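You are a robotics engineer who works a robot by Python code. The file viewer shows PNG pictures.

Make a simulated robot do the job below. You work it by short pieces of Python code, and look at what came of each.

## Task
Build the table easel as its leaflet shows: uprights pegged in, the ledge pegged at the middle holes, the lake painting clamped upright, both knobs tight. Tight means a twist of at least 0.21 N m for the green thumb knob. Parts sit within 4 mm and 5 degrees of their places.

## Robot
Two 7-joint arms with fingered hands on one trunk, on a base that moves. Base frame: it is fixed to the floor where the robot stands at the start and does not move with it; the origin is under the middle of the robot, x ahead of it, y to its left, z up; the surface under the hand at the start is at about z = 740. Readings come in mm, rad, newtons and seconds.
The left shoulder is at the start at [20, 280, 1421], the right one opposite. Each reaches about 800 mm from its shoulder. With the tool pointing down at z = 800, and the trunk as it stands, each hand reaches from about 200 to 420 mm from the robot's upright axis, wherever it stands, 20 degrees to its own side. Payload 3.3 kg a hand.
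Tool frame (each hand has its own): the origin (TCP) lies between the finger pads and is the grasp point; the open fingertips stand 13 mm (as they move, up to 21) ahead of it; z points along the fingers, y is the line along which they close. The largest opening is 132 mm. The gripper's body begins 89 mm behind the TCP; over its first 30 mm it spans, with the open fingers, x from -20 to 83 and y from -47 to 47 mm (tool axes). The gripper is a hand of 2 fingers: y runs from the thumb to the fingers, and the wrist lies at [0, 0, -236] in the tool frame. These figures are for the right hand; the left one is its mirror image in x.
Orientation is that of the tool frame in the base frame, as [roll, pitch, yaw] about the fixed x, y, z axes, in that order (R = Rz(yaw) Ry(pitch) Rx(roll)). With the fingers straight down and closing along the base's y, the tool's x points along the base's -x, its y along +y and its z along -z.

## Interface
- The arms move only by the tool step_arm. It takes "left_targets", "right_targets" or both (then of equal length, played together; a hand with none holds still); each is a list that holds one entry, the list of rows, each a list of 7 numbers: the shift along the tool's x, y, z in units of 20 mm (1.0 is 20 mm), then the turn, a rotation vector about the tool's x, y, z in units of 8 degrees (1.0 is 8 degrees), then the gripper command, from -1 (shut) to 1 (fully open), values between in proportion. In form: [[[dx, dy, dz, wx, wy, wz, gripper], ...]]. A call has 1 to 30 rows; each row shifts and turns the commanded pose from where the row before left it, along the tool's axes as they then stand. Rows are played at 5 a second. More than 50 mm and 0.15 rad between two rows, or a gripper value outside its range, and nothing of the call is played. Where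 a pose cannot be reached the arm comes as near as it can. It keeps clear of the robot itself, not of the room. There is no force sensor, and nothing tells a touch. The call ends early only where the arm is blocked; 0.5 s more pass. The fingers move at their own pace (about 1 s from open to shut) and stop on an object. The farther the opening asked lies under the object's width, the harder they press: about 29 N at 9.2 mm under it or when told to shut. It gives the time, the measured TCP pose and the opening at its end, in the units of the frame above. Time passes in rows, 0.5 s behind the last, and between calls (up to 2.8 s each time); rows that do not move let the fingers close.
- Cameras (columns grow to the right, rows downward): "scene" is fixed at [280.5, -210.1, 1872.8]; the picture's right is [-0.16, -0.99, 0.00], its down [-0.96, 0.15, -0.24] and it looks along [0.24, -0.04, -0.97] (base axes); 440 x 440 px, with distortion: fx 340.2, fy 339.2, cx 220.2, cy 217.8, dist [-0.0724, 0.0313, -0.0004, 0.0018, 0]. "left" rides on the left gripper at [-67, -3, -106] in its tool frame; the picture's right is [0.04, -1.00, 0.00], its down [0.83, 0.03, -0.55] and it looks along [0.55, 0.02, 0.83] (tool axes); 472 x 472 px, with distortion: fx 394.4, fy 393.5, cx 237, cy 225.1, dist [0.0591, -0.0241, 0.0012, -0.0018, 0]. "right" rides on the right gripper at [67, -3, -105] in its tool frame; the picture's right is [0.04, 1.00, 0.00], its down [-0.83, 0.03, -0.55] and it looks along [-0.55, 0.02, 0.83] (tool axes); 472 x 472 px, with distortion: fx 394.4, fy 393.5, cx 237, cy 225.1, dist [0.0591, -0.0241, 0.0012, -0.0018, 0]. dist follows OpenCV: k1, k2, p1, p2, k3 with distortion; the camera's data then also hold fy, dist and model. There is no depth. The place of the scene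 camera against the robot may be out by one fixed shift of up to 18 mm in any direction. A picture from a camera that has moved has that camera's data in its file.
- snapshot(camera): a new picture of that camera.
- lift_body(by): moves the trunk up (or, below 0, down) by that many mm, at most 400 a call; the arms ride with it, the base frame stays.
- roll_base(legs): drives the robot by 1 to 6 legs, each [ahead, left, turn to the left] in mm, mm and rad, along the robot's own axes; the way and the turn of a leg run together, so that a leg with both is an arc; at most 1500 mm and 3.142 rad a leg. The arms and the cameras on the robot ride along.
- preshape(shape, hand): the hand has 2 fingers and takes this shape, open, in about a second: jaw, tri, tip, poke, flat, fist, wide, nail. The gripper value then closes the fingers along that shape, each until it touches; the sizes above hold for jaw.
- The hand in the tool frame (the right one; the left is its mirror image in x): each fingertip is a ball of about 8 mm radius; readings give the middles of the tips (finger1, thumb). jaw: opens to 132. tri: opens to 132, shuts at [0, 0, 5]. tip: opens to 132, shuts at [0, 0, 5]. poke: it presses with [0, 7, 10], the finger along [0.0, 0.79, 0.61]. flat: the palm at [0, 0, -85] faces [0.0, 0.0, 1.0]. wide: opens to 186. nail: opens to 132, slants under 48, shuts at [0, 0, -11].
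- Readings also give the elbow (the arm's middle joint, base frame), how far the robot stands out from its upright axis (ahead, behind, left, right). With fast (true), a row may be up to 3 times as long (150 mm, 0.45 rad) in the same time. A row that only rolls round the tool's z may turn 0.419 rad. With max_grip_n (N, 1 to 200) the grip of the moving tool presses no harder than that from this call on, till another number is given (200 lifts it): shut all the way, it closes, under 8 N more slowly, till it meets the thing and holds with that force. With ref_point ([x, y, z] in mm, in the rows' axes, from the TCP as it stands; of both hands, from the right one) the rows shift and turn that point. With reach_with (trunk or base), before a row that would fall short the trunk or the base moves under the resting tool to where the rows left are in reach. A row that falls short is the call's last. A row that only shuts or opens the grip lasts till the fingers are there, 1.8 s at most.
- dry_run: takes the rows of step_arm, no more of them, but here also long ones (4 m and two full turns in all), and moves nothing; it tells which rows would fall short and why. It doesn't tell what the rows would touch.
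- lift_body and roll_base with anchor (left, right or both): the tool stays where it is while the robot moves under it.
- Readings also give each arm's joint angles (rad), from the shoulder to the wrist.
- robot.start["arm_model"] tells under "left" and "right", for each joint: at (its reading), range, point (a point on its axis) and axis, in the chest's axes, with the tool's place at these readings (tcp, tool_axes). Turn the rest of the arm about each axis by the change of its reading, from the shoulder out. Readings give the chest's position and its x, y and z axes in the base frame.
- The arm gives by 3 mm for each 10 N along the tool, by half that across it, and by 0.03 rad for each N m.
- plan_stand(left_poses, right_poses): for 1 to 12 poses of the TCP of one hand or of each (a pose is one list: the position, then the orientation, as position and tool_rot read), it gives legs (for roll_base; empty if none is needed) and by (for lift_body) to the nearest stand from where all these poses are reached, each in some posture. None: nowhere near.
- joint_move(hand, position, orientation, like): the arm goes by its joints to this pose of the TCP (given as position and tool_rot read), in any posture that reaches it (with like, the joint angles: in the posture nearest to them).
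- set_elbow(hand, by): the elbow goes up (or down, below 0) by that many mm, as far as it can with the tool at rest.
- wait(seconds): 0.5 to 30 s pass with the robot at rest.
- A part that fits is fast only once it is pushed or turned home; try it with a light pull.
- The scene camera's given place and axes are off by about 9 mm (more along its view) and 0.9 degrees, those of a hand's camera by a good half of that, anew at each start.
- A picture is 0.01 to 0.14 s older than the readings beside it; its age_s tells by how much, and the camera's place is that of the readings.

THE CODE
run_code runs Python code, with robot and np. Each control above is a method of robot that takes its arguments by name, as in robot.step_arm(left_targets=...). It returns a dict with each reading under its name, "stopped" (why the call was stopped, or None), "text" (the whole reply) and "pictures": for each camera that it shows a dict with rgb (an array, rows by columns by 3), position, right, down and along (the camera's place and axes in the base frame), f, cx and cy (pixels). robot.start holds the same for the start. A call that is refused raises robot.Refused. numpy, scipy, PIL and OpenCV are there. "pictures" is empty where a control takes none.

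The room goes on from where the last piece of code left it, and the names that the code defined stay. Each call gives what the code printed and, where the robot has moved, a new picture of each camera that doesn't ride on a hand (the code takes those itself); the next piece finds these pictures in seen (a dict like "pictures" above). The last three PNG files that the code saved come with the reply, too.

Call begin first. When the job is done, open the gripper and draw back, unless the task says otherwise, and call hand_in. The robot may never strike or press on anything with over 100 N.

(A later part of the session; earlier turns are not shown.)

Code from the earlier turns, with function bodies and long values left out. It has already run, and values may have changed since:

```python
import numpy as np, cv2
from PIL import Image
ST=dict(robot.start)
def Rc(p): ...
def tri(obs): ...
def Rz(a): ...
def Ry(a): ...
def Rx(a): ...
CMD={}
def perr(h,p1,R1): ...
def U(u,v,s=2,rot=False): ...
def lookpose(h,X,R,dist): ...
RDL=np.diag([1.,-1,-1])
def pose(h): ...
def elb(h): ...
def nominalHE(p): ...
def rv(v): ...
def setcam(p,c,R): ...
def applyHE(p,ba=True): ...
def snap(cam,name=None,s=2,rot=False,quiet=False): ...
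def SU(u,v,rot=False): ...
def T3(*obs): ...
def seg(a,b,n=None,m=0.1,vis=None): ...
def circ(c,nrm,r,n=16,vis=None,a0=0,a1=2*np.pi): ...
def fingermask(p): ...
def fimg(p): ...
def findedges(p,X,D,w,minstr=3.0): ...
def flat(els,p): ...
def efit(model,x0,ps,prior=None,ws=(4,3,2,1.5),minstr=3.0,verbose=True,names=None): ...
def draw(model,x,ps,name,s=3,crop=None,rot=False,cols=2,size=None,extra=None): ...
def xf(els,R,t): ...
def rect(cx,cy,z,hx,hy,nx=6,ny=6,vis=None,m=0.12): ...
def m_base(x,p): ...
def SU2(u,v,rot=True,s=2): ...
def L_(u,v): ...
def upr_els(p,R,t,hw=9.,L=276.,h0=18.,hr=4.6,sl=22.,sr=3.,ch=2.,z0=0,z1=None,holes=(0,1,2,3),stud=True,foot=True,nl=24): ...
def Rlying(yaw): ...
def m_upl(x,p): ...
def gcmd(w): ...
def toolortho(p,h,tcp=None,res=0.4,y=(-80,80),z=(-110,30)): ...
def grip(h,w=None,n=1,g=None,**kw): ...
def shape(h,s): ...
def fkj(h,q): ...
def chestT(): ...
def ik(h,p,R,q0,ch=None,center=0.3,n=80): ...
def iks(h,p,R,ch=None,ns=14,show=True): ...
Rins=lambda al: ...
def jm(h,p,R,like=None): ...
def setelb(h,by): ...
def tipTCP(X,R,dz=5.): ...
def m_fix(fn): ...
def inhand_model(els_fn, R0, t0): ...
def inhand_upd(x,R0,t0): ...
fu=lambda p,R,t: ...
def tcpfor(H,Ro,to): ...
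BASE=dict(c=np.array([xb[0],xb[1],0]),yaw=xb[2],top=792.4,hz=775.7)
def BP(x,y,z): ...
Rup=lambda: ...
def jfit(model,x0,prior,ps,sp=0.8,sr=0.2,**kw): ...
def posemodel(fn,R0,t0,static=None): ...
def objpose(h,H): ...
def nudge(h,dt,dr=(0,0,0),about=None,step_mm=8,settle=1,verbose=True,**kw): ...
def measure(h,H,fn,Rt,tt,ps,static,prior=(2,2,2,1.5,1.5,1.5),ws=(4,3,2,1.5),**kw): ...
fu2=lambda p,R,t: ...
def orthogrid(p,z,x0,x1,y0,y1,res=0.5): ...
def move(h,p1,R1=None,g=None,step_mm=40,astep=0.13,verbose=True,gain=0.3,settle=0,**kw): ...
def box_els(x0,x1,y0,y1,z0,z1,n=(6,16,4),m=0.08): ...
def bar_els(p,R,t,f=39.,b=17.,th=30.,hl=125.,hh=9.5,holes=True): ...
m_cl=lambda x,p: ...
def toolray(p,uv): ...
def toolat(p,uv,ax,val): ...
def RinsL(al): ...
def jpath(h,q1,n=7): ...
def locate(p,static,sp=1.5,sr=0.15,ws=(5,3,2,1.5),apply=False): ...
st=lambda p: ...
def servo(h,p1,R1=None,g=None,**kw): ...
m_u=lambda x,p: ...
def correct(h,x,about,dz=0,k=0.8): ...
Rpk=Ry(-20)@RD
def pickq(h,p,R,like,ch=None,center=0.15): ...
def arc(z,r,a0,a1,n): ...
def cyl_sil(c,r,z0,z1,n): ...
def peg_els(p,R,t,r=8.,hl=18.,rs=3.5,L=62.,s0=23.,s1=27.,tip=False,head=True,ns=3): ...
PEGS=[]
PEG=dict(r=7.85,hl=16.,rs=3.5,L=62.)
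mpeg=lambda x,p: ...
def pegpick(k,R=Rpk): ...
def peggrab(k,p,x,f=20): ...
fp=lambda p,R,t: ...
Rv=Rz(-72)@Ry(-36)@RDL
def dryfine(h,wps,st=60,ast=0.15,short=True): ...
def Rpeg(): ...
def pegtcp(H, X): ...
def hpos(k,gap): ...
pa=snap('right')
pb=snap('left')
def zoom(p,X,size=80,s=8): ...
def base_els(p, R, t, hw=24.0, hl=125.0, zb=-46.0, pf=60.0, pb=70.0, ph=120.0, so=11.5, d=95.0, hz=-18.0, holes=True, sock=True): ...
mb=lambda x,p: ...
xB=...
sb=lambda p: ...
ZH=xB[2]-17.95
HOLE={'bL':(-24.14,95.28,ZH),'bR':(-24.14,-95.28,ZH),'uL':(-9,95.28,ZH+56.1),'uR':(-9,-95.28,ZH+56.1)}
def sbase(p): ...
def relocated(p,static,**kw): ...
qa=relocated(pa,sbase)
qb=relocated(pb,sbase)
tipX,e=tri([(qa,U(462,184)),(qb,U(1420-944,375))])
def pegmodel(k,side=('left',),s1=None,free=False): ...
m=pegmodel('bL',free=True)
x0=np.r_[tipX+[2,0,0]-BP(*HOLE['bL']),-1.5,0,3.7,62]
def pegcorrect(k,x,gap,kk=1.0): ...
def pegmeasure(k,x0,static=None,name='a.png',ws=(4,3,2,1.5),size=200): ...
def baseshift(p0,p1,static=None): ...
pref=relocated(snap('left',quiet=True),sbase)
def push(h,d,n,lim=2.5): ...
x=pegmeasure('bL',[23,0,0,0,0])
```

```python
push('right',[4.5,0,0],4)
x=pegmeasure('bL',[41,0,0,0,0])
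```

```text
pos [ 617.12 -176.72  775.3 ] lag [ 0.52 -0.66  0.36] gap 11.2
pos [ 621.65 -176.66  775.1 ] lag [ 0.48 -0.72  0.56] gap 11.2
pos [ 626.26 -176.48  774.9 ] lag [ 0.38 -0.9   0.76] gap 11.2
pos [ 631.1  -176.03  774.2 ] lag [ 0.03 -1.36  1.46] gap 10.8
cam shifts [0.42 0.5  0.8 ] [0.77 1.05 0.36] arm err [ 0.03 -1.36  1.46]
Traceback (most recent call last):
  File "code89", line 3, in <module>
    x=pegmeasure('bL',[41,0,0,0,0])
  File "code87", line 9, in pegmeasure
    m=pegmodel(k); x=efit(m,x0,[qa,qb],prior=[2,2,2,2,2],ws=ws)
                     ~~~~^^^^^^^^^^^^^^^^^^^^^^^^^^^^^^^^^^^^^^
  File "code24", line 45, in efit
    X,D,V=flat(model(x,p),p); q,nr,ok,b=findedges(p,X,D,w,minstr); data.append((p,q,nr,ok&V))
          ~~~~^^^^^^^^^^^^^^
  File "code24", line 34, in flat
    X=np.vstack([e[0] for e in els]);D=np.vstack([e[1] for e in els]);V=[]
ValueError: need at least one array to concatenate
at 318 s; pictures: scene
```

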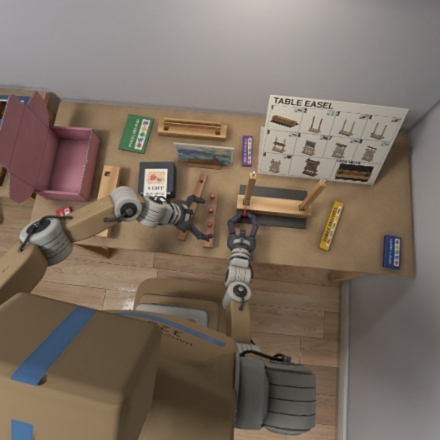

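```python
def look2(X,name='a.png',size=120,s=6,cams=('right','left')):
    ps=[snap(c,quiet=True) for c in cams]; Image.fromarray(np.hstack([zoom(p,X,size,s) for p in ps])).save(name); return ps
ps=look2(BP(*HOLE['bL'])+[-10,0,0])
```

```text
at 318 s; pictures: a.png
```

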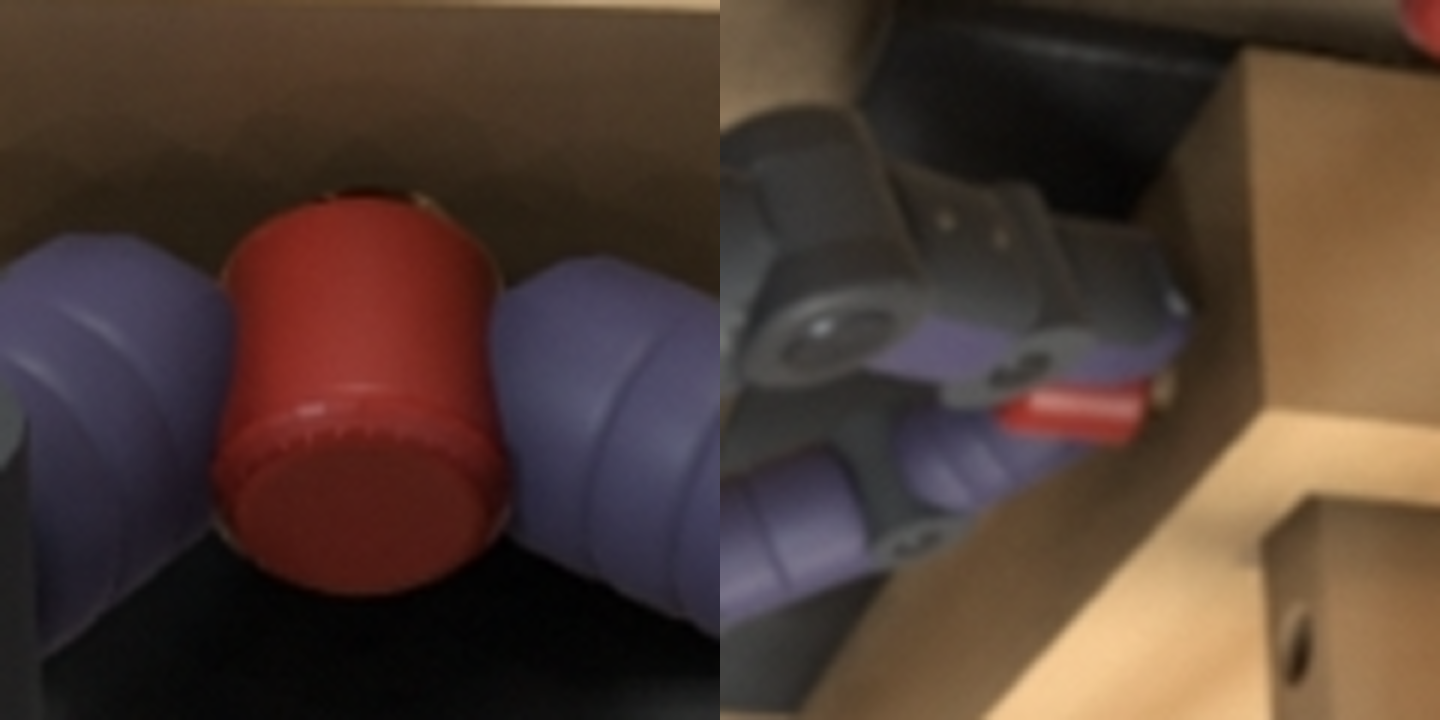

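```python
push('right',[2,0,0],2)
ps=look2(BP(*HOLE['bL'])+[-10,0,0]); qb=relocated(ps[1],sbase); print(qb['position']-ps[1]['position'],qb['position']-pref['position'])
```

```text
pos [ 631.39 -175.95  774.2 ] lag [ 1.74 -1.43  1.46] gap 10.8
pos [ 632.25 -176.45  776.  ] lag [ 2.89 -0.93 -0.34] gap 11.3
[0.75 1.04 0.36] [-0.51 -0.23  0.12]
at 319 s; pictures: scene, a.png
```

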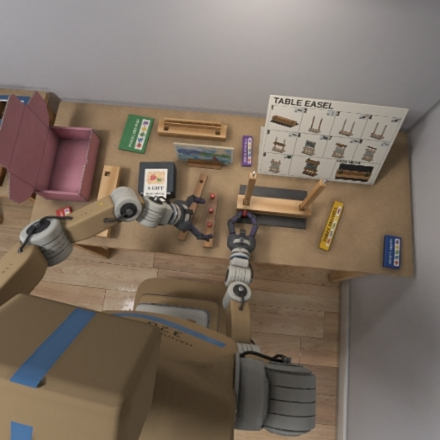

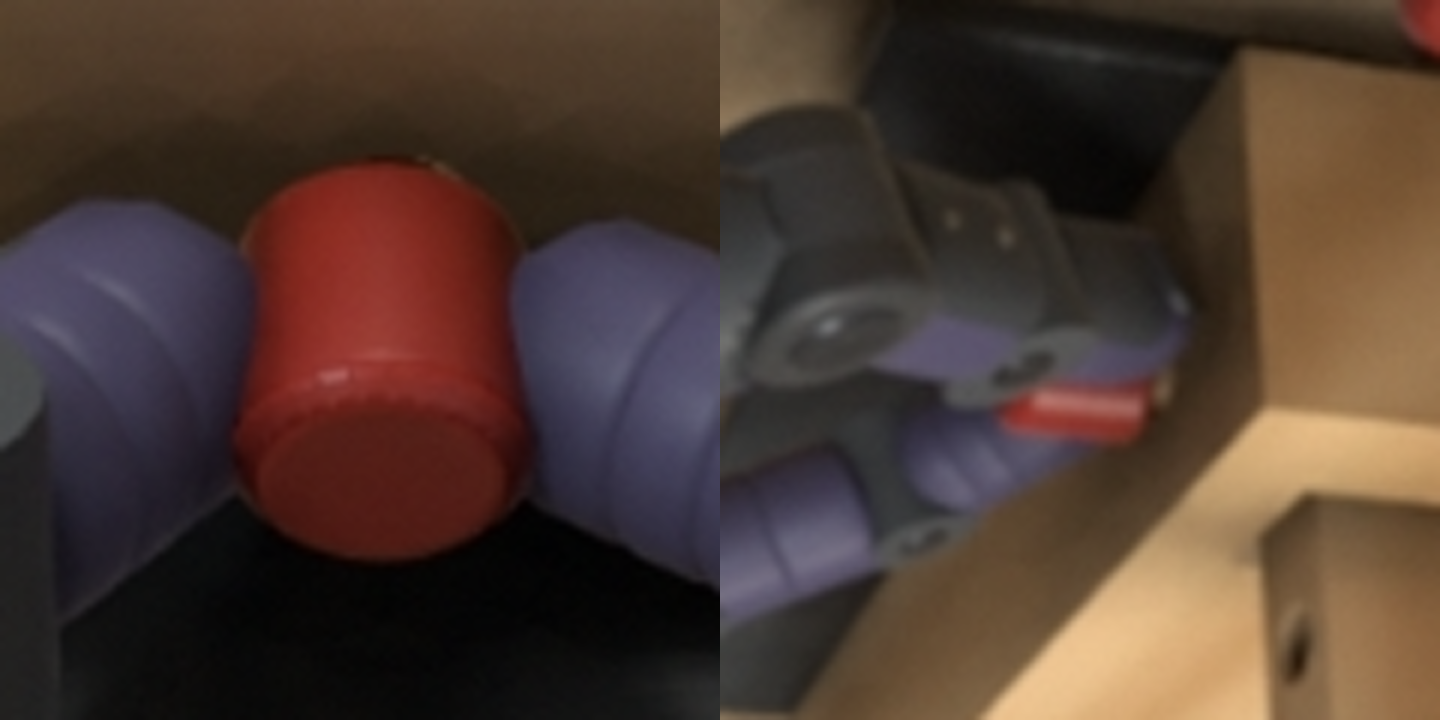

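```python
nudge('right',[-3,0,0],verbose=False); grip('right',34,4); nudge('right',[-22,0,0])
def headfit(k,name='a.png',static=None,g0=2.0):
    static=static or sbase
    pa=snap('right',quiet=True); pb=snap('left',quiet=True); qa=relocated(pa,static); qb=relocated(pb,static)
    print('cam shifts',qa['position']-pa['position'],qb['position']-pb['position'])
    def m(x,p):
        R=rv(np.radians([0,x[3],x[4]]))@Rpeg(); t=BP(*HOLE[k])+[-x[0],x[1],x[2]]-R[:,2]*16
        return peg_els(p,R,t,s1=0,**PEG)
    x=efit(m,[g0,0,0,0,0],[qa,qb],prior=[3,0.3,0.3,1,1]); print('gap under head',x[0])
    draw(lambda x,p:m(x,p)+static(p),x,[qa,qb],name,s=6,cols=2,crop=BP(*HOLE[k])+[-8,0,0],size=120); return x
x=headfit('bL')
```

```text
right gap 35.6 [[-0.2, 25.0, 5.0], [0.2, -26.0, 3.5]] pos [ 630.67 -174.8   775.7 ]
right at [ 610.15 -176.6   774.8 ] err [-0.02 -0.78  0.86] [ 0.18 -0.11 -0.  ] gap 35.5 elb [ 171. -187. 1021.] t 322.0
cam shifts [1.09 1.   0.04] [0.71 1.04 0.35]
fit n 44 med px 0.27 
 x [ 2.99  0.71 -0.44 -0.88 -0.8 ] 
 sd [0.09 0.09 0.12 0.77 0.56]
gap under head 2.99351893383695
at 322 s; pictures: scene, a.png
```

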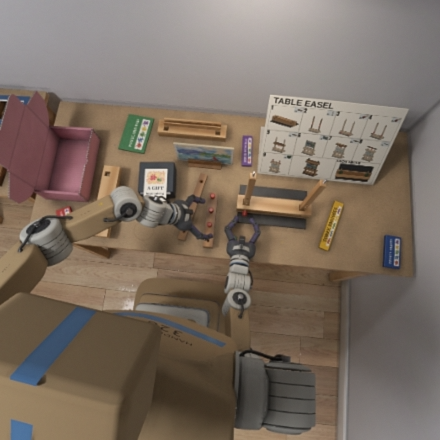

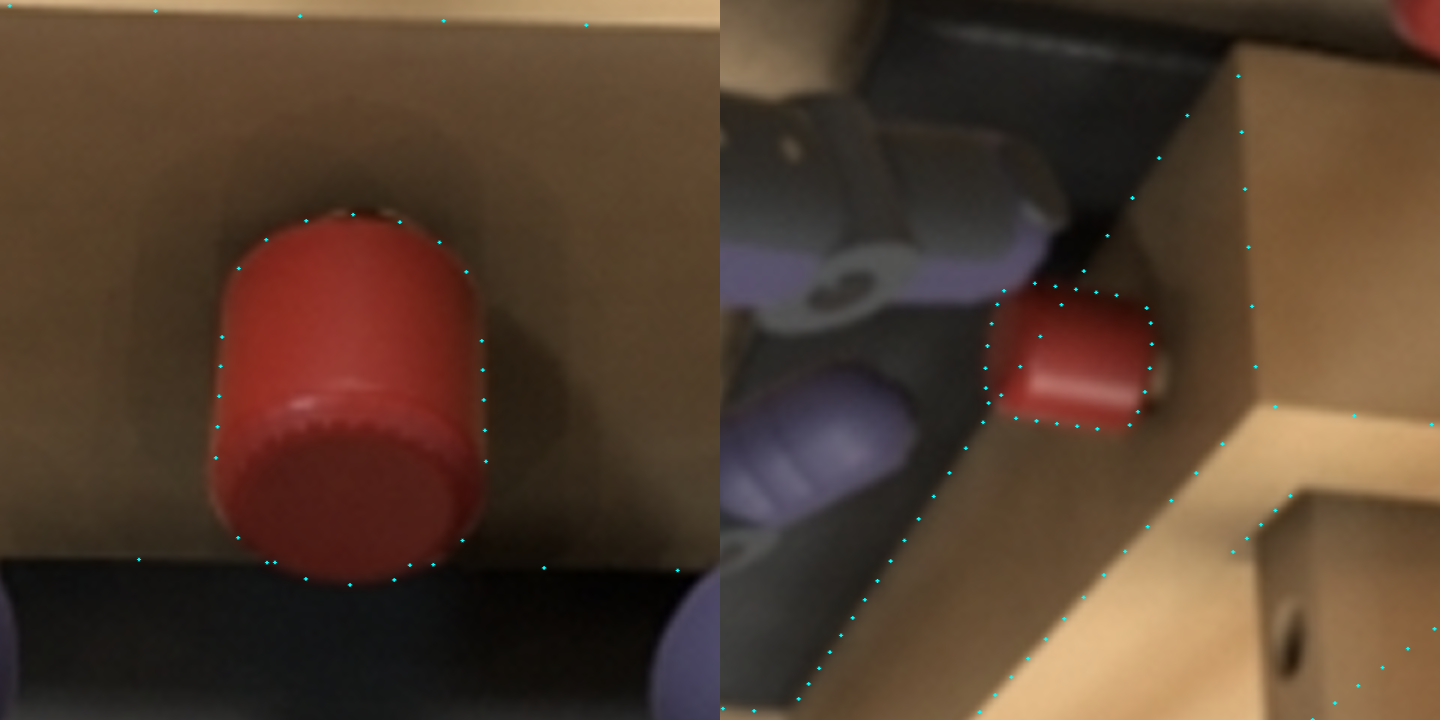

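```python
def presshead(k,gap,over=2.5,side=1):
    R=Rz(BASE['yaw'])@Rins(20); top=BP(*HOLE[k])+[-16-gap,0,0]
    tgt=lambda d: top+[-8.3+d,0,0.8]-R@[0,side*9.0,5]
    move('right',tgt(-12),R,step_mm=10,gain=0.2,verbose=False); grip('right',g=-1,n=2,max_grip_n=10)
    move('right',tgt(-3),R,step_mm=5,gain=0.2,settle=1)
    n=int(np.ceil((3+gap+over)/1.7)); push('right',[(3+gap+over)/n,0,0],n,lim=3.2)
presshead('bL',3.0); ps=look2(BP(*HOLE['bL'])+[-10,0,0])
qb=relocated(ps[1],sbase); print(qb['position']-ps[1]['position'])
```

```text
right gap 0.0 [[-0.1, 5.0, 4.3], [0.3, -6.4, 3.1]] pos [ 602.13 -165.79  777.9 ]
right at [ 611.66 -167.41  777.6 ] err [-0.19 -0.79 -0.82] [-0.01  0.3  -0.05] gap 0.0 elb [ 172. -188. 1021.] t 325.7
pos [ 611.96 -166.19  776.6 ] lag [ 1.25 -1.85  0.34] gap 0.0
pos [ 613.39 -168.09  775.2 ] lag [1.52 0.05 1.74] gap 0.0
pos [ 614.59 -167.15  775.  ] lag [ 2.02 -0.89  1.94] gap 0.0
pos [ 614.98 -167.46  774.6 ] lag [ 3.33 -0.58  2.34] gap 0.0
[0.68 1.18 0.35]
at 328 s; pictures: scene, a.png
```

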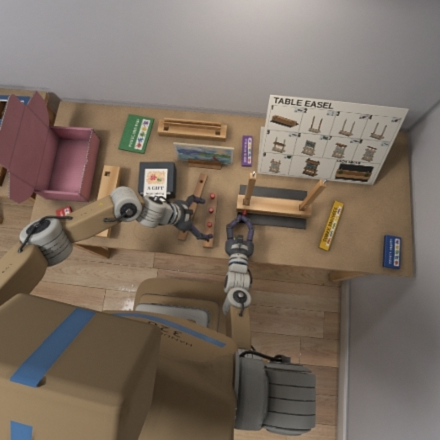

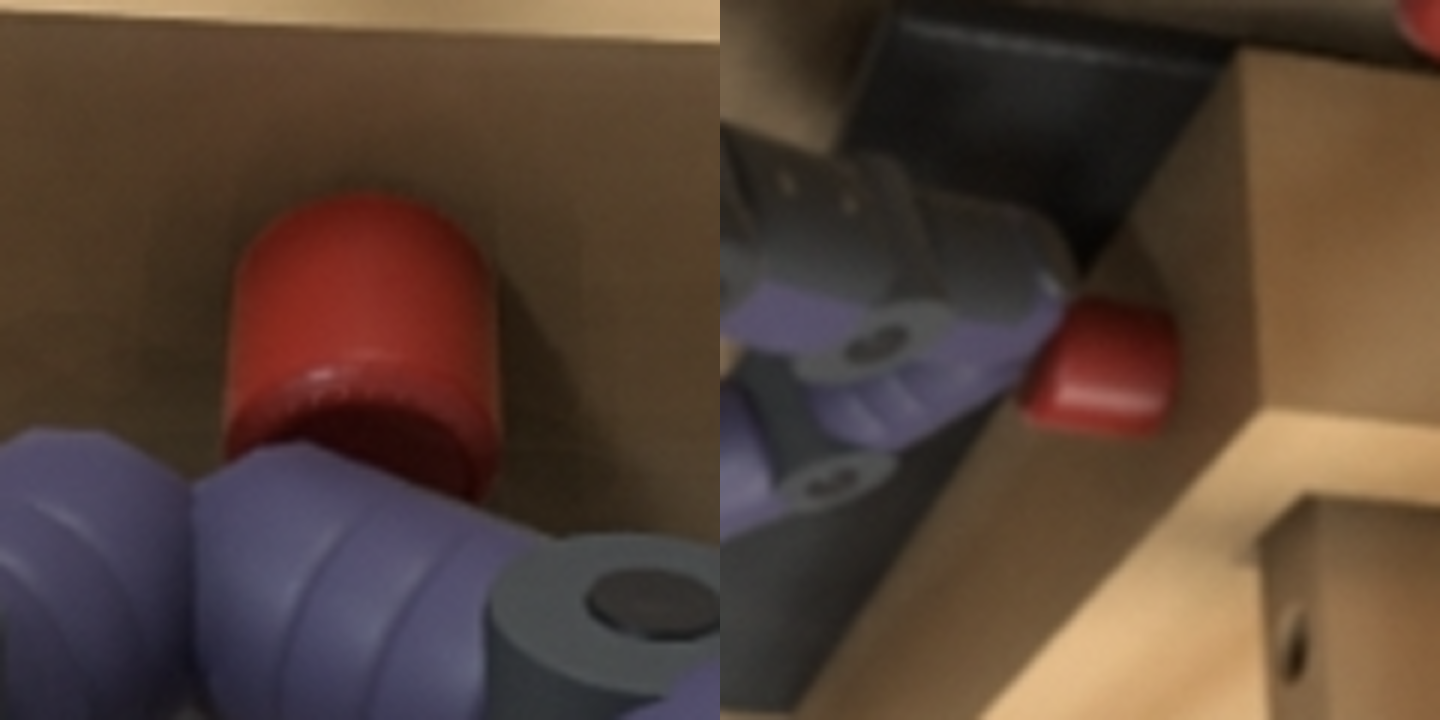

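```python
nudge('right',[-25,-8,0]); grip('right',40,3); x=headfit('bL',g0=0.5)
```

```text
right at [ 593.49 -174.59  776.  ] err [-0.18 -1.45  0.94] [-0.01  0.13 -0.04] gap 0.0 elb [ 158. -193. 1025.] t 328.9
right gap 38.7 [[-0.9, 27.9, 6.0], [0.0, -29.4, 4.5]] pos [ 593.51 -174.27  775.9 ]
cam shifts [0.72 0.75 0.69] [0.67 1.06 0.23]
fit n 48 med px 0.29 
 x [ 0.33  0.55 -0.36  0.44 -0.65] 
 sd [0.1  0.09 0.12 0.68 0.56]
gap under head 0.33110370556943275
at 330 s; pictures: scene, a.png
```

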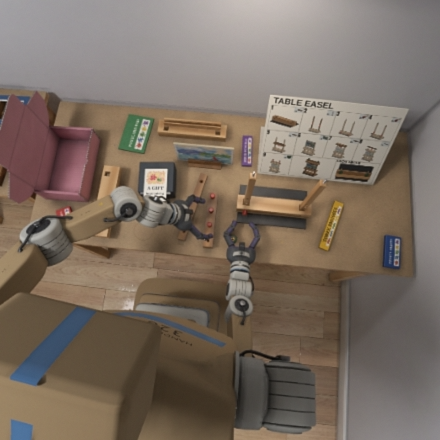

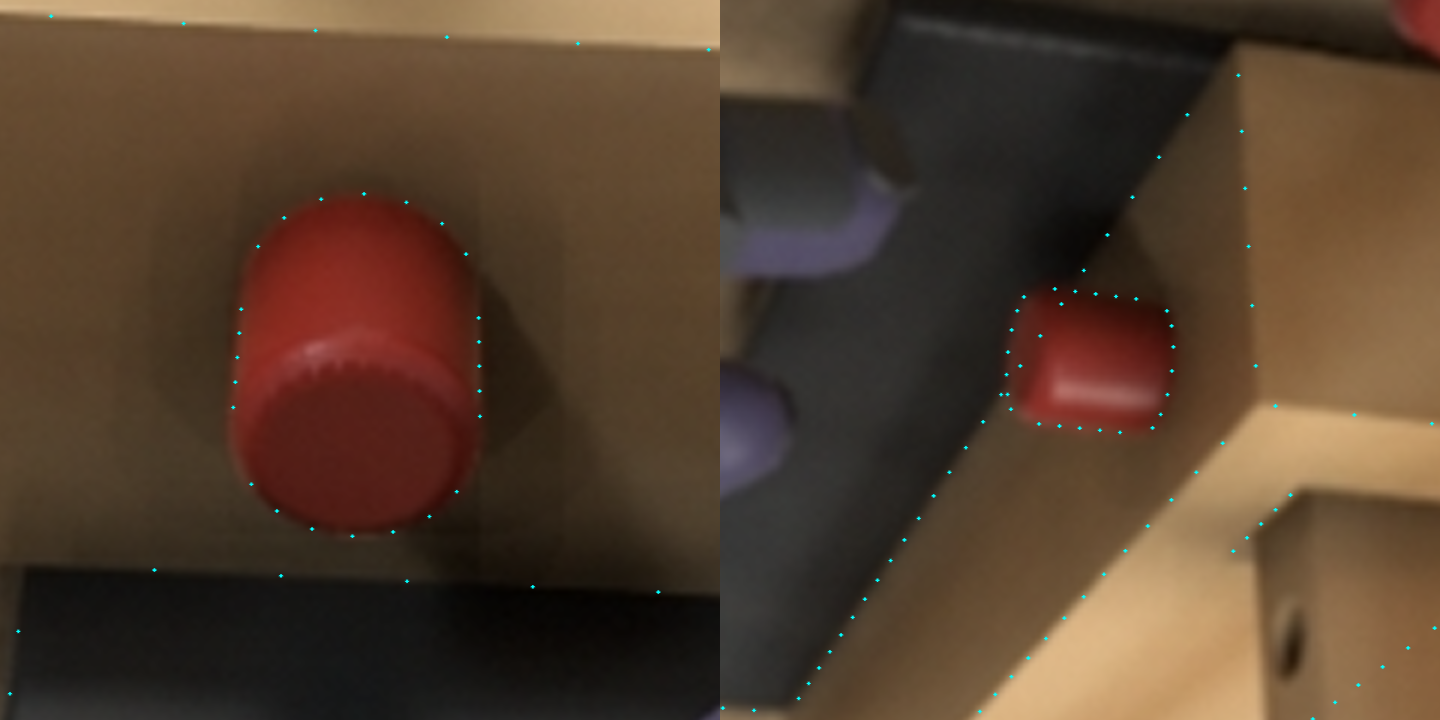

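```python
def run(h,wps,**kw):
    for i in range(len(wps)):
        t=dryfine(h,wps[i:i+1],st=48)
        if 'every row' not in t: print(i,t); raise RuntimeError('path not in reach')
        move(h,*wps[i],verbose=(i==len(wps)-1),**kw)
    print(ST[h+'_joint angles'])
LPARK=([550,130,930],Rv)
def toPick(k):
    run('left',[LPARK])
    p0=CMD['right'][0]
    run('right',[([560,min(p0[1],-200),max(p0[2],800)],Rins(20)),([560,-230,835],Rins(20)),([550,-225,870],Rins(70)),([545,-225,875],Rpk@Rz(90)),([540,-215,878],Rpk)],astep=0.14)
    if elb('right')[1]>chestT()[0][1]-310: setelb('right',15)
    run('right',[([550,-90,872],Rpk),(tipTCP(PEGS[k]+[0,0,55],Rpk),Rpk)])
toPick(1); p,x=pegpick(1); draw(mpeg,PEGS[1],[p],'a.png',s=2,cols=1,rot=True)
```

```text
left at [550.32 130.51 929.3 ] err [-0.32 -0.51  0.7 ] [ 0.23  0.15 -0.28] gap 96.0 elb [ 391.  475. 1161.] t 332.0
[0.883, 0.642, -1.14, 1.852, -1.033, -0.347, -0.422]
right at [ 539.92 -215.32  878.3 ] err [ 0.08  0.32 -0.3 ] [-0.03  0.11 -0.05] gap 38.7 elb [ 211. -206. 1018.] t 341.9
[-0.031, -0.129, 0.166, 2.047, -0.641, -1.658, -1.133]
None [0.096, 0.305, -0.593, 2.021, 1.011, -1.681, -1.923] [ 240. -313. 1030.] (array([-0.4 ,  0.  ,  0.19]), array([-0.02,  0.31,  0.02]))
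right at [576.33 -61.11 862.  ] err [ 0.94 -0.92  0.52] [0.03 0.11 0.2 ] gap 39.0 elb [ 308. -227. 1040.] t 345.7
[0.354, 0.042, -0.935, 1.625, 0.843, -1.599, -1.475]
right at [577.39 -60.83 841.3 ] err [-0.13 -1.21 -0.28] [0.03 0.11 0.2 ] gap 30.2 elb [ 290. -216. 1035.] t 346.8
right at [577.32 -64.05 815.4 ] err [-0.05  2.02 -0.38] [ 0.03 -0.    0.09] gap 31.8 elb [ 277. -200. 1034.] t 347.8
pic 126 right [480.91 -64.34 896.96]
fit n 24 med px 0.19 
 x [579.27 -62.88] 
 sd [0.07 0.04]
at 348 s; pictures: scene, a.png
```

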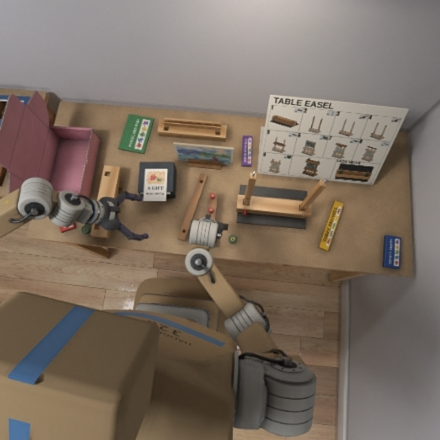

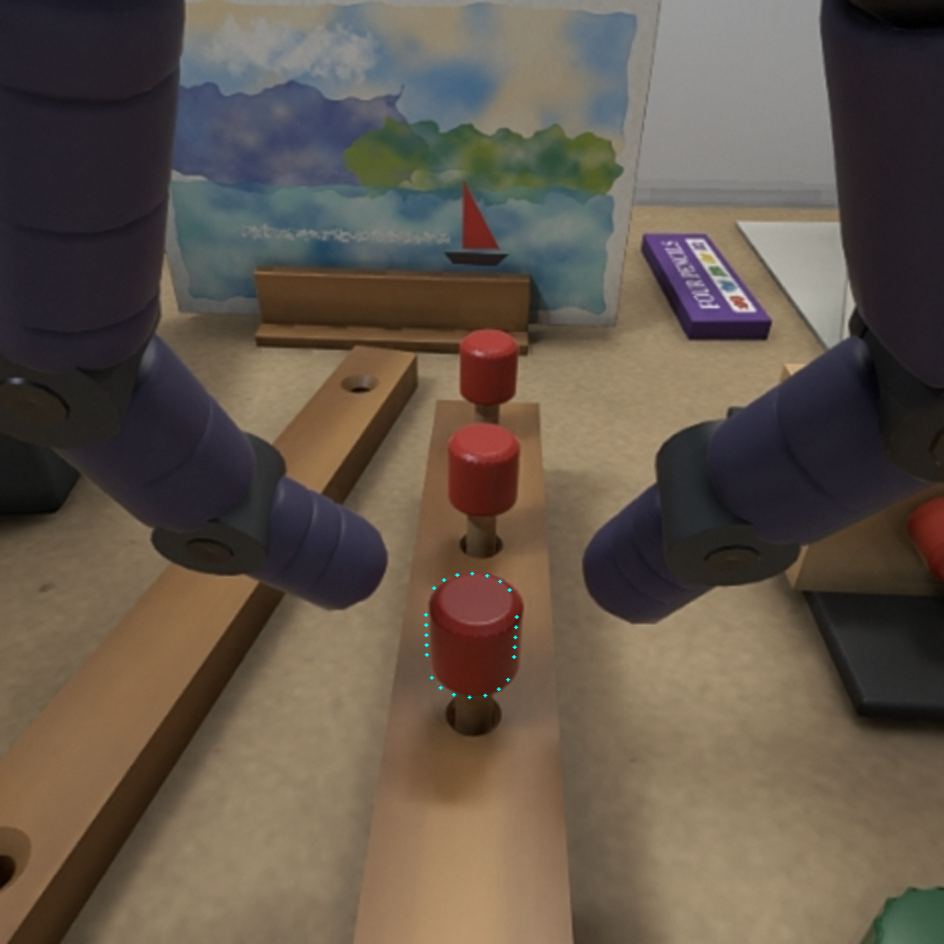

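```python
def fetch(k,p,x):
    H,p1,p2=peggrab(k,p,x)
    m=inhand_model(fp,*H); xx=efit(m,np.zeros(6),[p2],prior=[1,1.5,1,2,1,2],ws=(5,3,2,1.5)); H=inhand_upd(xx,*H)
    draw(m,xx,[p2],'b.png',s=3,cols=1,crop=(237,170),size=240,rot=True)
    c=CMD['right'][0]
    run('right',[([c[0],c[1],868],Rpk),([min(c[0],560),-80,872],Rpk),([540,-215,878],Rpk)],step_mm=30)
    if elb('right')[1]>chestT()[0][1]-330: setelb('right',20)
    run('right',[([545,-225,875],Rpk@Rz(90)),([550,-225,870],Rins(70)),([560,-230,835],Rins(20))],astep=0.14)
    return H
HP=fetch(1,p,x)
pP,RP=pegtcp(HP,hpos('bR',18)); print(pP); print(dryfine('right',[(pP+[-5,0,30],RP),(pP,RP),(pP+[64,0,0],RP)],st=20))
for yaw,pit,d in [(-72,-45,300),(-70,-45,330),(-68,-45,350)]:
    R=Rz(yaw)@Ry(pit)@RDL; Pp=lookpose('left',[625,-367,790],R,d); print(Pp,Pp-236*R[:,2],dryfine('left',[(Pp,R)]))
```

```text
d [  0.14   0.68 -14.28]
right gap 13.1 [[0.3, 11.4, 5.2], [-0.1, -14.4, 4.0]] pos [577.52 -64.83 801.4 ]
pic 127 right [481.11 -65.11 882.96]
right at [577.36 -63.42 845.8 ] err [0.07 1.47 0.05] [ 0.02 -0.    0.06] gap 13.0 elb [ 295. -217. 1038.] t 352.4
pic 128 right [480.95 -63.71 927.36]
fit n 30 med px 0.23 
 x [-0.48 -1.67 -1.19 -1.26 -0.6   0.5 ] 
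 sd [0.23 0.08 0.4  0.69 0.89 1.88]
right at [ 540.2  -214.42  877.6 ] err [-0.2  -0.58  0.4 ] [-0.03 -0.    0.  ] gap 12.4 elb [ 241. -309. 1030.] t 355.9
[0.093, 0.293, -0.579, 2.014, 0.99, -1.679, -1.92]
right at [ 560.44 -230.38  835.5 ] err [-0.44  0.38 -0.5 ] [-0.31 -0.15 -0.23] gap 12.4 elb [  93. -219. 1036.] t 364.3
[-0.436, -0.08, 0.073, 1.672, -0.084, -0.009, 1.503]
[ 571.88 -369.13  776.  ]
[8, 10, 14] every row is in reach
[ 574.84 -202.84  822.06] [523.28 -44.13 988.94] [6] left hand would fall short: row 5, 6 (row 5: the arm would meet the robot's body; short by 20.0 mm and 0.0 rad; no clear posture reaches the last pose from here; it does with the base 71.0 mm ahead and -71.0 to the left; with reach_with the robot looks for a p
[ 559.66 -176.87  828.03] [502.58 -20.05 994.91] [6] left hand would fall short: row 6 (row 6: the arm would meet the robot's body; short by 48.0 mm and 0.035 rad; the last pose is in reach with the trunk moved by -100.0 mm; with reach_with the robot looks for a place from which the rows are in reach)
[ 546.09 -160.94  832.01] [483.58  -6.22 998.88] [6] left hand would fall short: row 6 (row 6: the arm would meet the robot's body; short by 25.0 mm and 0.017 rad; the last pose is in reach with the trunk moved by -50.0 mm; with reach_with the robot looks for a place from which the rows are in reach)
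at 364 s; pictures: scene, b.png
```

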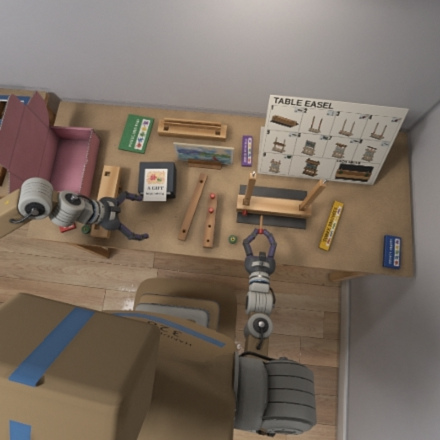

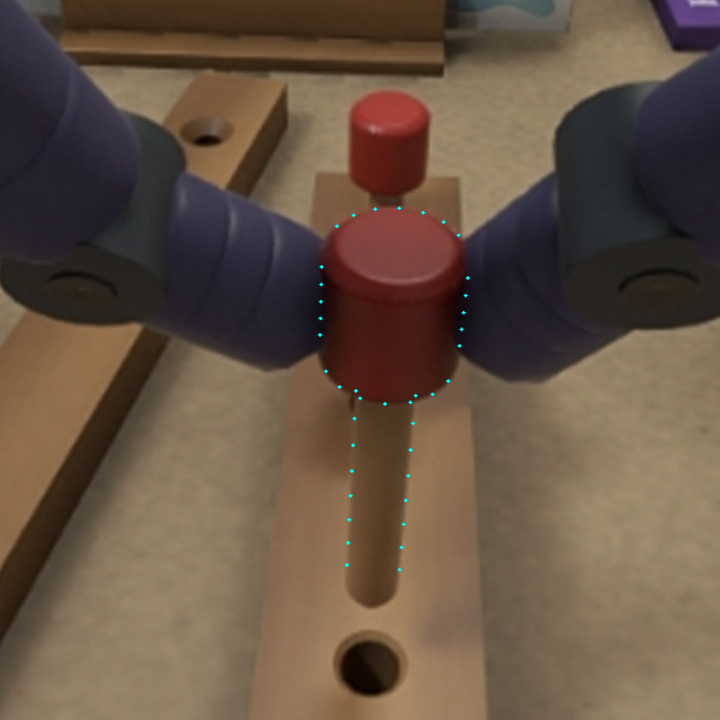

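```python
move('right',pP+[-5,0,30],RP,step_mm=30,gain=0.4); servo('right',pP,RP,step_mm=15)
Rv2=Rz(-76)@Ry(-38)@RDL; Pv2=np.array([583,-70,846.])
run('left',[(Pv2+[0,30,20],Rv2),(Pv2,Rv2)],step_mm=30,settle=1)
def pegguess(k,H):
    Ro,to=objpose('right',H); a=Rz(-BASE['yaw'])@Ro[:,2]; return np.r_[to+Ro[:,2]*PEG['L']-BP(*HOLE[k]),-np.degrees(a[2]),np.degrees(a[1])]
x0=pegguess('bR',HP); print(x0); x=pegmeasure('bR',x0,ws=(5,3,2,1.5))
```

```text
right at [ 568.34 -369.89  807.5 ] err [-1.46  0.76 -1.5 ] [ 0.03 -0.42  0.02] gap 12.4 elb [ 128. -315. 1033.] t 365.9
right at [ 572.09 -368.8   775.1 ] err [-0.21 -0.33  0.9 ] [ 0.02 -0.01 -0.32] gap 12.4 elb [ 153. -318. 1028.] t 367.2
left at [583.89 -69.35 844.9 ] err [-0.89 -0.65  1.1 ] [-0.05 -0.09  0.24] gap 96.0 elb [ 422.  273. 1133.] t 370.5
[0.908, -0.068, -1.342, 0.922, -0.723, -0.258, -0.794]
[-17.63   0.47  -1.22   0.02   0.44]
cam shifts [0.44 0.22 0.53] [-0.32  1.39  0.18] arm err [-0.34 -0.    1.02]
fit n 58 med px 0.29 
 x [-17.59   2.57  -0.03   0.48   2.69] 
 sd [0.19 0.07 0.27 0.46 0.13]
at 370 s; pictures: scene, a.png
```

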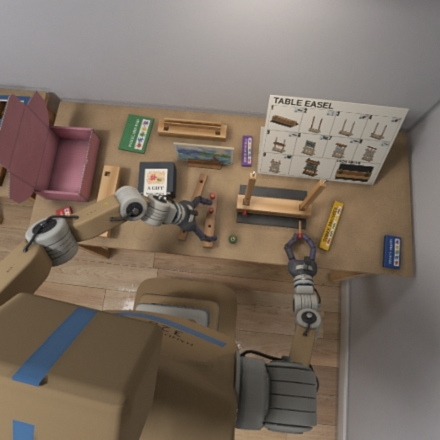

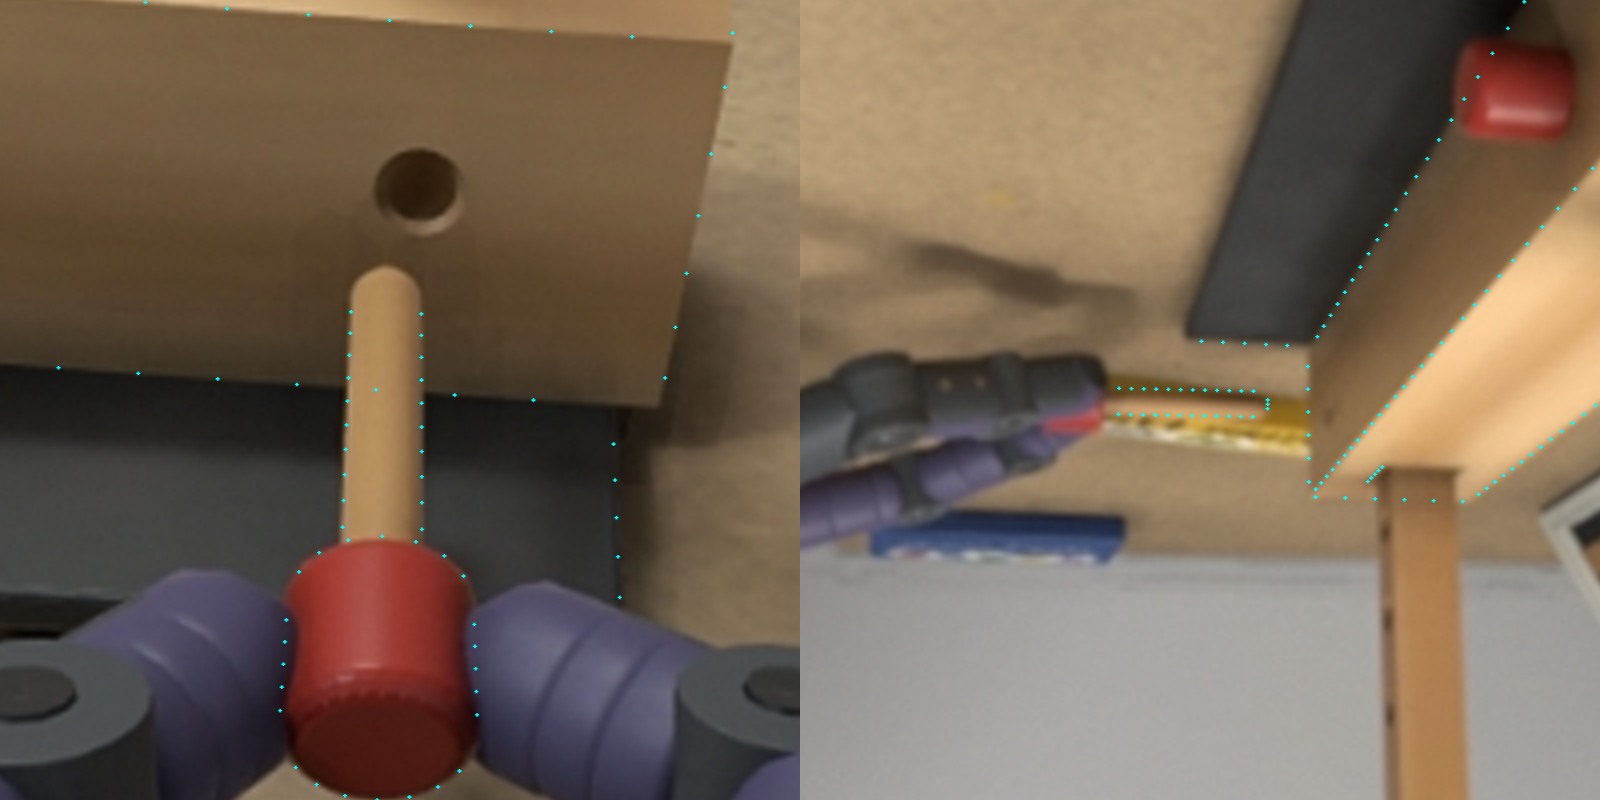

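```python
pegcorrect('bR',x,5); x=pegmeasure('bR',[-5,0,0,0,0]); print(ST['right_fingertips'])
```

```text
cam shifts [ 1.23 -0.47 -1.  ] [-0.33  1.47  0.15] arm err [ 0.22 -0.23 -0.53]
fit n 56 med px 0.30 
 x [-4.37 -0.53  0.07 -0.74  0.08] 
 sd [0.27 0.07 0.27 0.56 0.13]
[[0.2, 11.4, 4.3], [-0.1, -14.4, 4.0]]
at 371 s; pictures: scene, a.png
```

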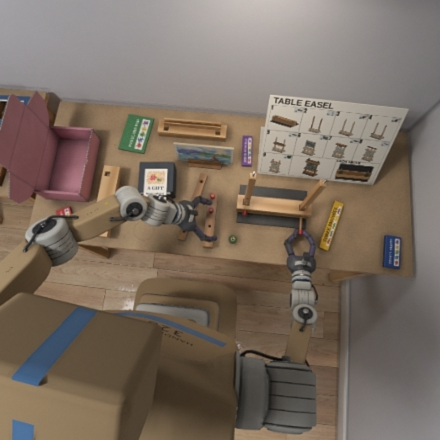

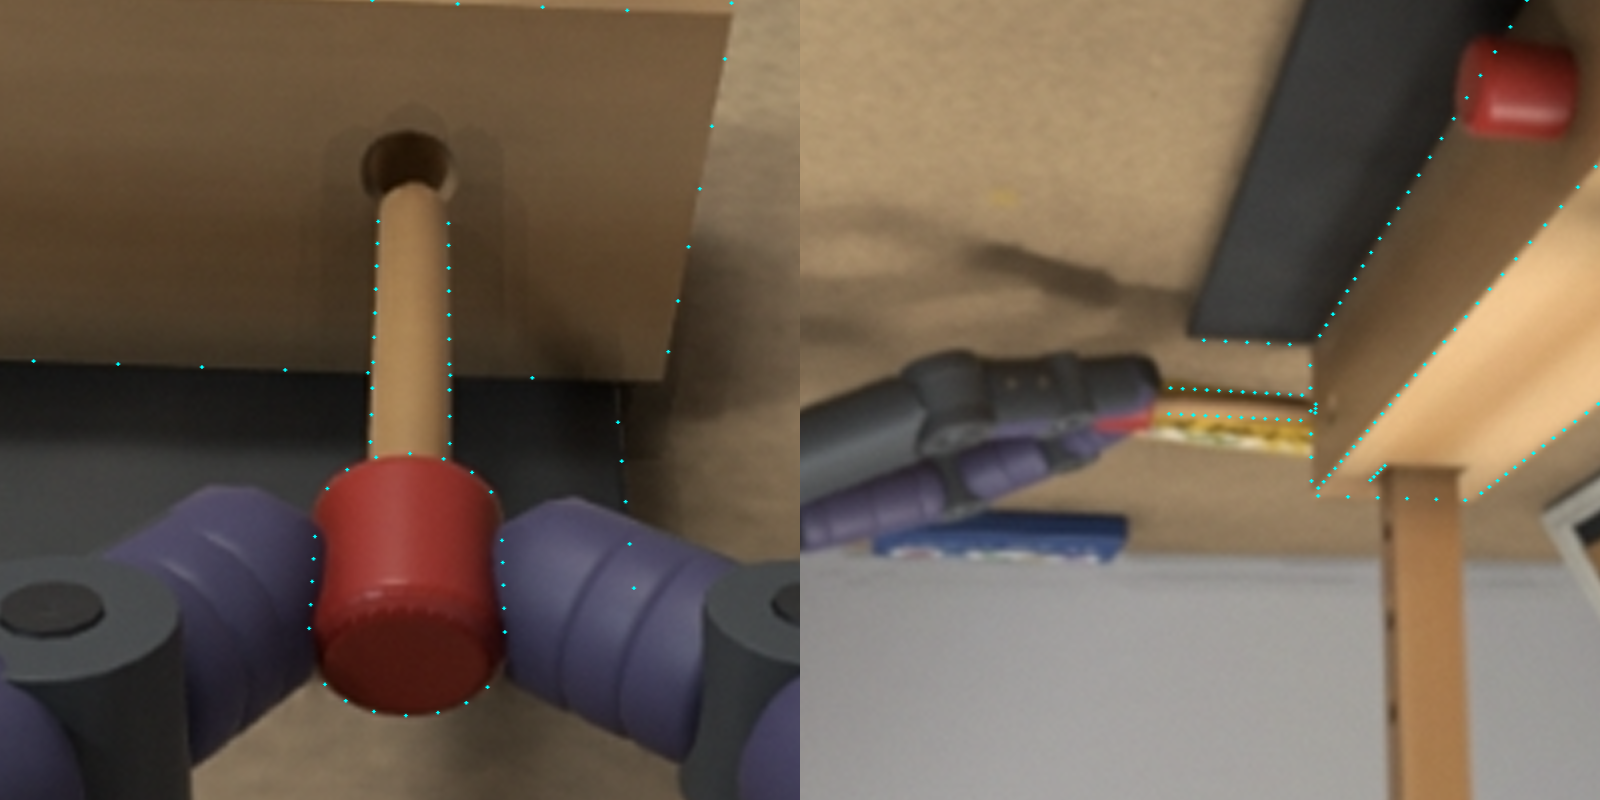

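```python
pegcorrect('bR',x,1,0.6)
ok=push('right',[5,0,0],8); print(ok)
if ok:
    grip('right',34,4); nudge('right',[-24,0,0]); x=headfit('bR',g0=5)
else: look2(BP(*HOLE['bR'])+[-15,0,0])
```

```text
pos [ 592.63 -368.65  774.2 ] lag [0.13 0.07 1.58] gap 12.4
pos [ 599.18 -368.36  775.6 ] lag [-1.42 -0.21  0.18] gap 12.4
pos [ 601.99 -366.9   775.2 ] lag [ 0.76 -1.68  0.58] gap 12.4
pos [ 608.14 -367.44  775.6 ] lag [-0.38 -1.13  0.18] gap 12.4
pos [ 612.97 -367.72  774.4 ] lag [-0.21 -0.85  1.38] gap 12.4
pos [ 618.98 -368.92  775.4 ] lag [-1.22  0.35  0.38] gap 12.4
pos [ 622.77 -367.61  774.4 ] lag [-0.01 -0.96  1.38] gap 12.4
pos [ 626.91 -368.79  774.7 ] lag [0.85 0.22 1.08] gap 12.4
True
right gap 34.4 [[-0.2, 24.7, 5.9], [0.2, -24.6, 5.4]] pos [ 627.14 -368.52  774.8 ]
right at [ 604.23 -367.13  773.3 ] err [-0.47 -1.44  2.48] [-0.18  0.07 -0.39] gap 34.4 elb [ 179. -303. 1024.] t 381.0
cam shifts [ 0.25 -0.28  0.79] [-0.25  1.49  0.1 ]
fit n 48 med px 0.39 
 x [ 5.42  0.78 -0.56 -1.1  -1.17] 
 sd [0.11 0.1  0.13 0.77 0.61]
gap under head 5.419622406782726
at 381 s; pictures: scene, a.png
```

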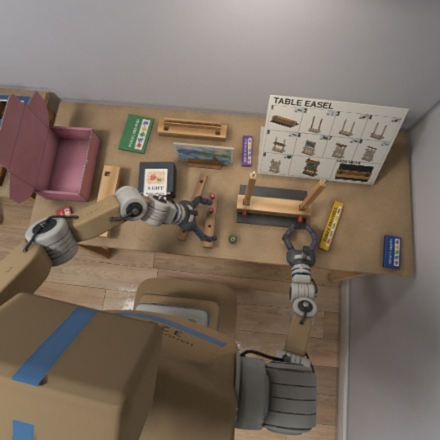

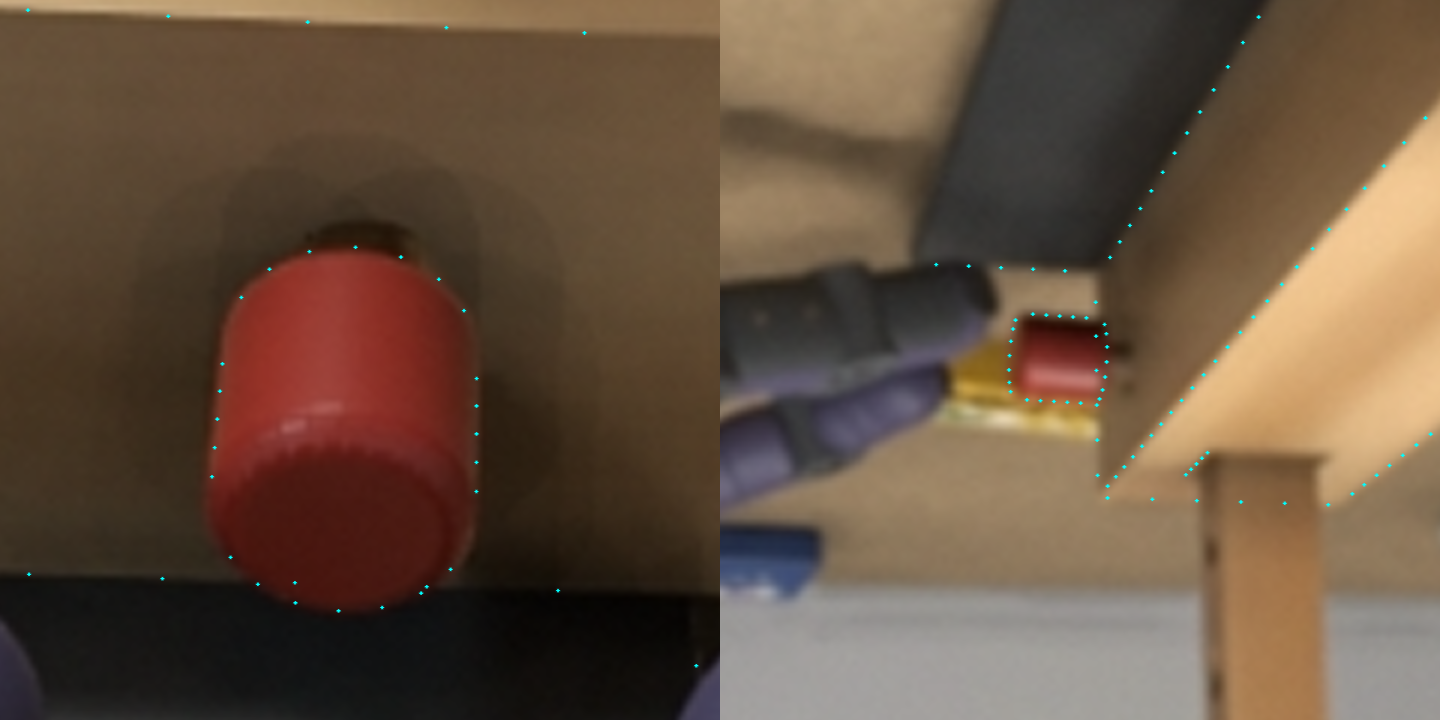

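```python
def presshead(k,gap,over=1.5,side=1,lim=3.2):
    R=Rz(BASE['yaw'])@Rins(20); top=BP(*HOLE[k])+[-16-gap,0,0]
    tgt=lambda d: top+[-8.3+d,0,2.0]-R@[0,side*8.0,5]
    move('right',tgt(-12),R,step_mm=10,gain=0.2,verbose=False); grip('right',g=-1,n=2,max_grip_n=10)
    move('right',tgt(-4),R,step_mm=5,gain=0.2,settle=1)
    n=int(np.ceil((4+gap+over)/1.7)); push('right',[(4+gap+over)/n,0,0],n,lim=lim)
    nudge('right',[-25,-8*side,0],verbose=False); grip('right',40,3)
presshead('bR',5.4); x=headfit('bR',g0=0.5)
```

```text
right gap 0.0 [[-1.2, 8.1, 5.9], [0.1, -3.5, 5.4]] pos [ 600.67 -358.35  776.1 ]
right at [ 608.15 -359.27  776.4 ] err [ 0.3  -0.49  1.58] [-0.17  0.24 -0.19] gap 0.0 elb [ 179. -301. 1022.] t 384.5
pos [ 611.25 -358.86  776.1 ] lag [-1.3  -0.8   1.56] gap 0.0
pos [ 613.07 -358.7   776.4 ] lag [-1.56 -0.97  1.26] gap 0.0
pos [ 612.32 -359.41  776.2 ] lag [ 0.74 -0.25  1.46] gap 0.0
pos [ 614.39 -359.38  777.  ] lag [ 0.23 -0.28  0.66] gap 0.0
pos [ 615.99 -359.58  776.2 ] lag [ 0.19 -0.08  1.46] gap 0.0
pos [ 616.23 -359.72  776.1 ] lag [1.5  0.06 1.56] gap 0.0
pos [ 616.46 -360.18  776.  ] lag [2.83 0.52 1.66] gap 0.0
right gap 39.2 [[0.0, 28.3, 5.5], [0.2, -28.2, 4.6]] pos [ 594.17 -365.86  777.2 ]
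cam shifts [ 0.87 -0.75 -1.11] [1.18 1.6  0.29]
fit n 47 med px 0.33 
 x [ 0.23  0.44 -0.42  0.2   0.02] 
 sd [0.14 0.08 0.13 0.73 0.59]
gap under head 0.234979724971393
at 391 s; pictures: scene, a.png
```

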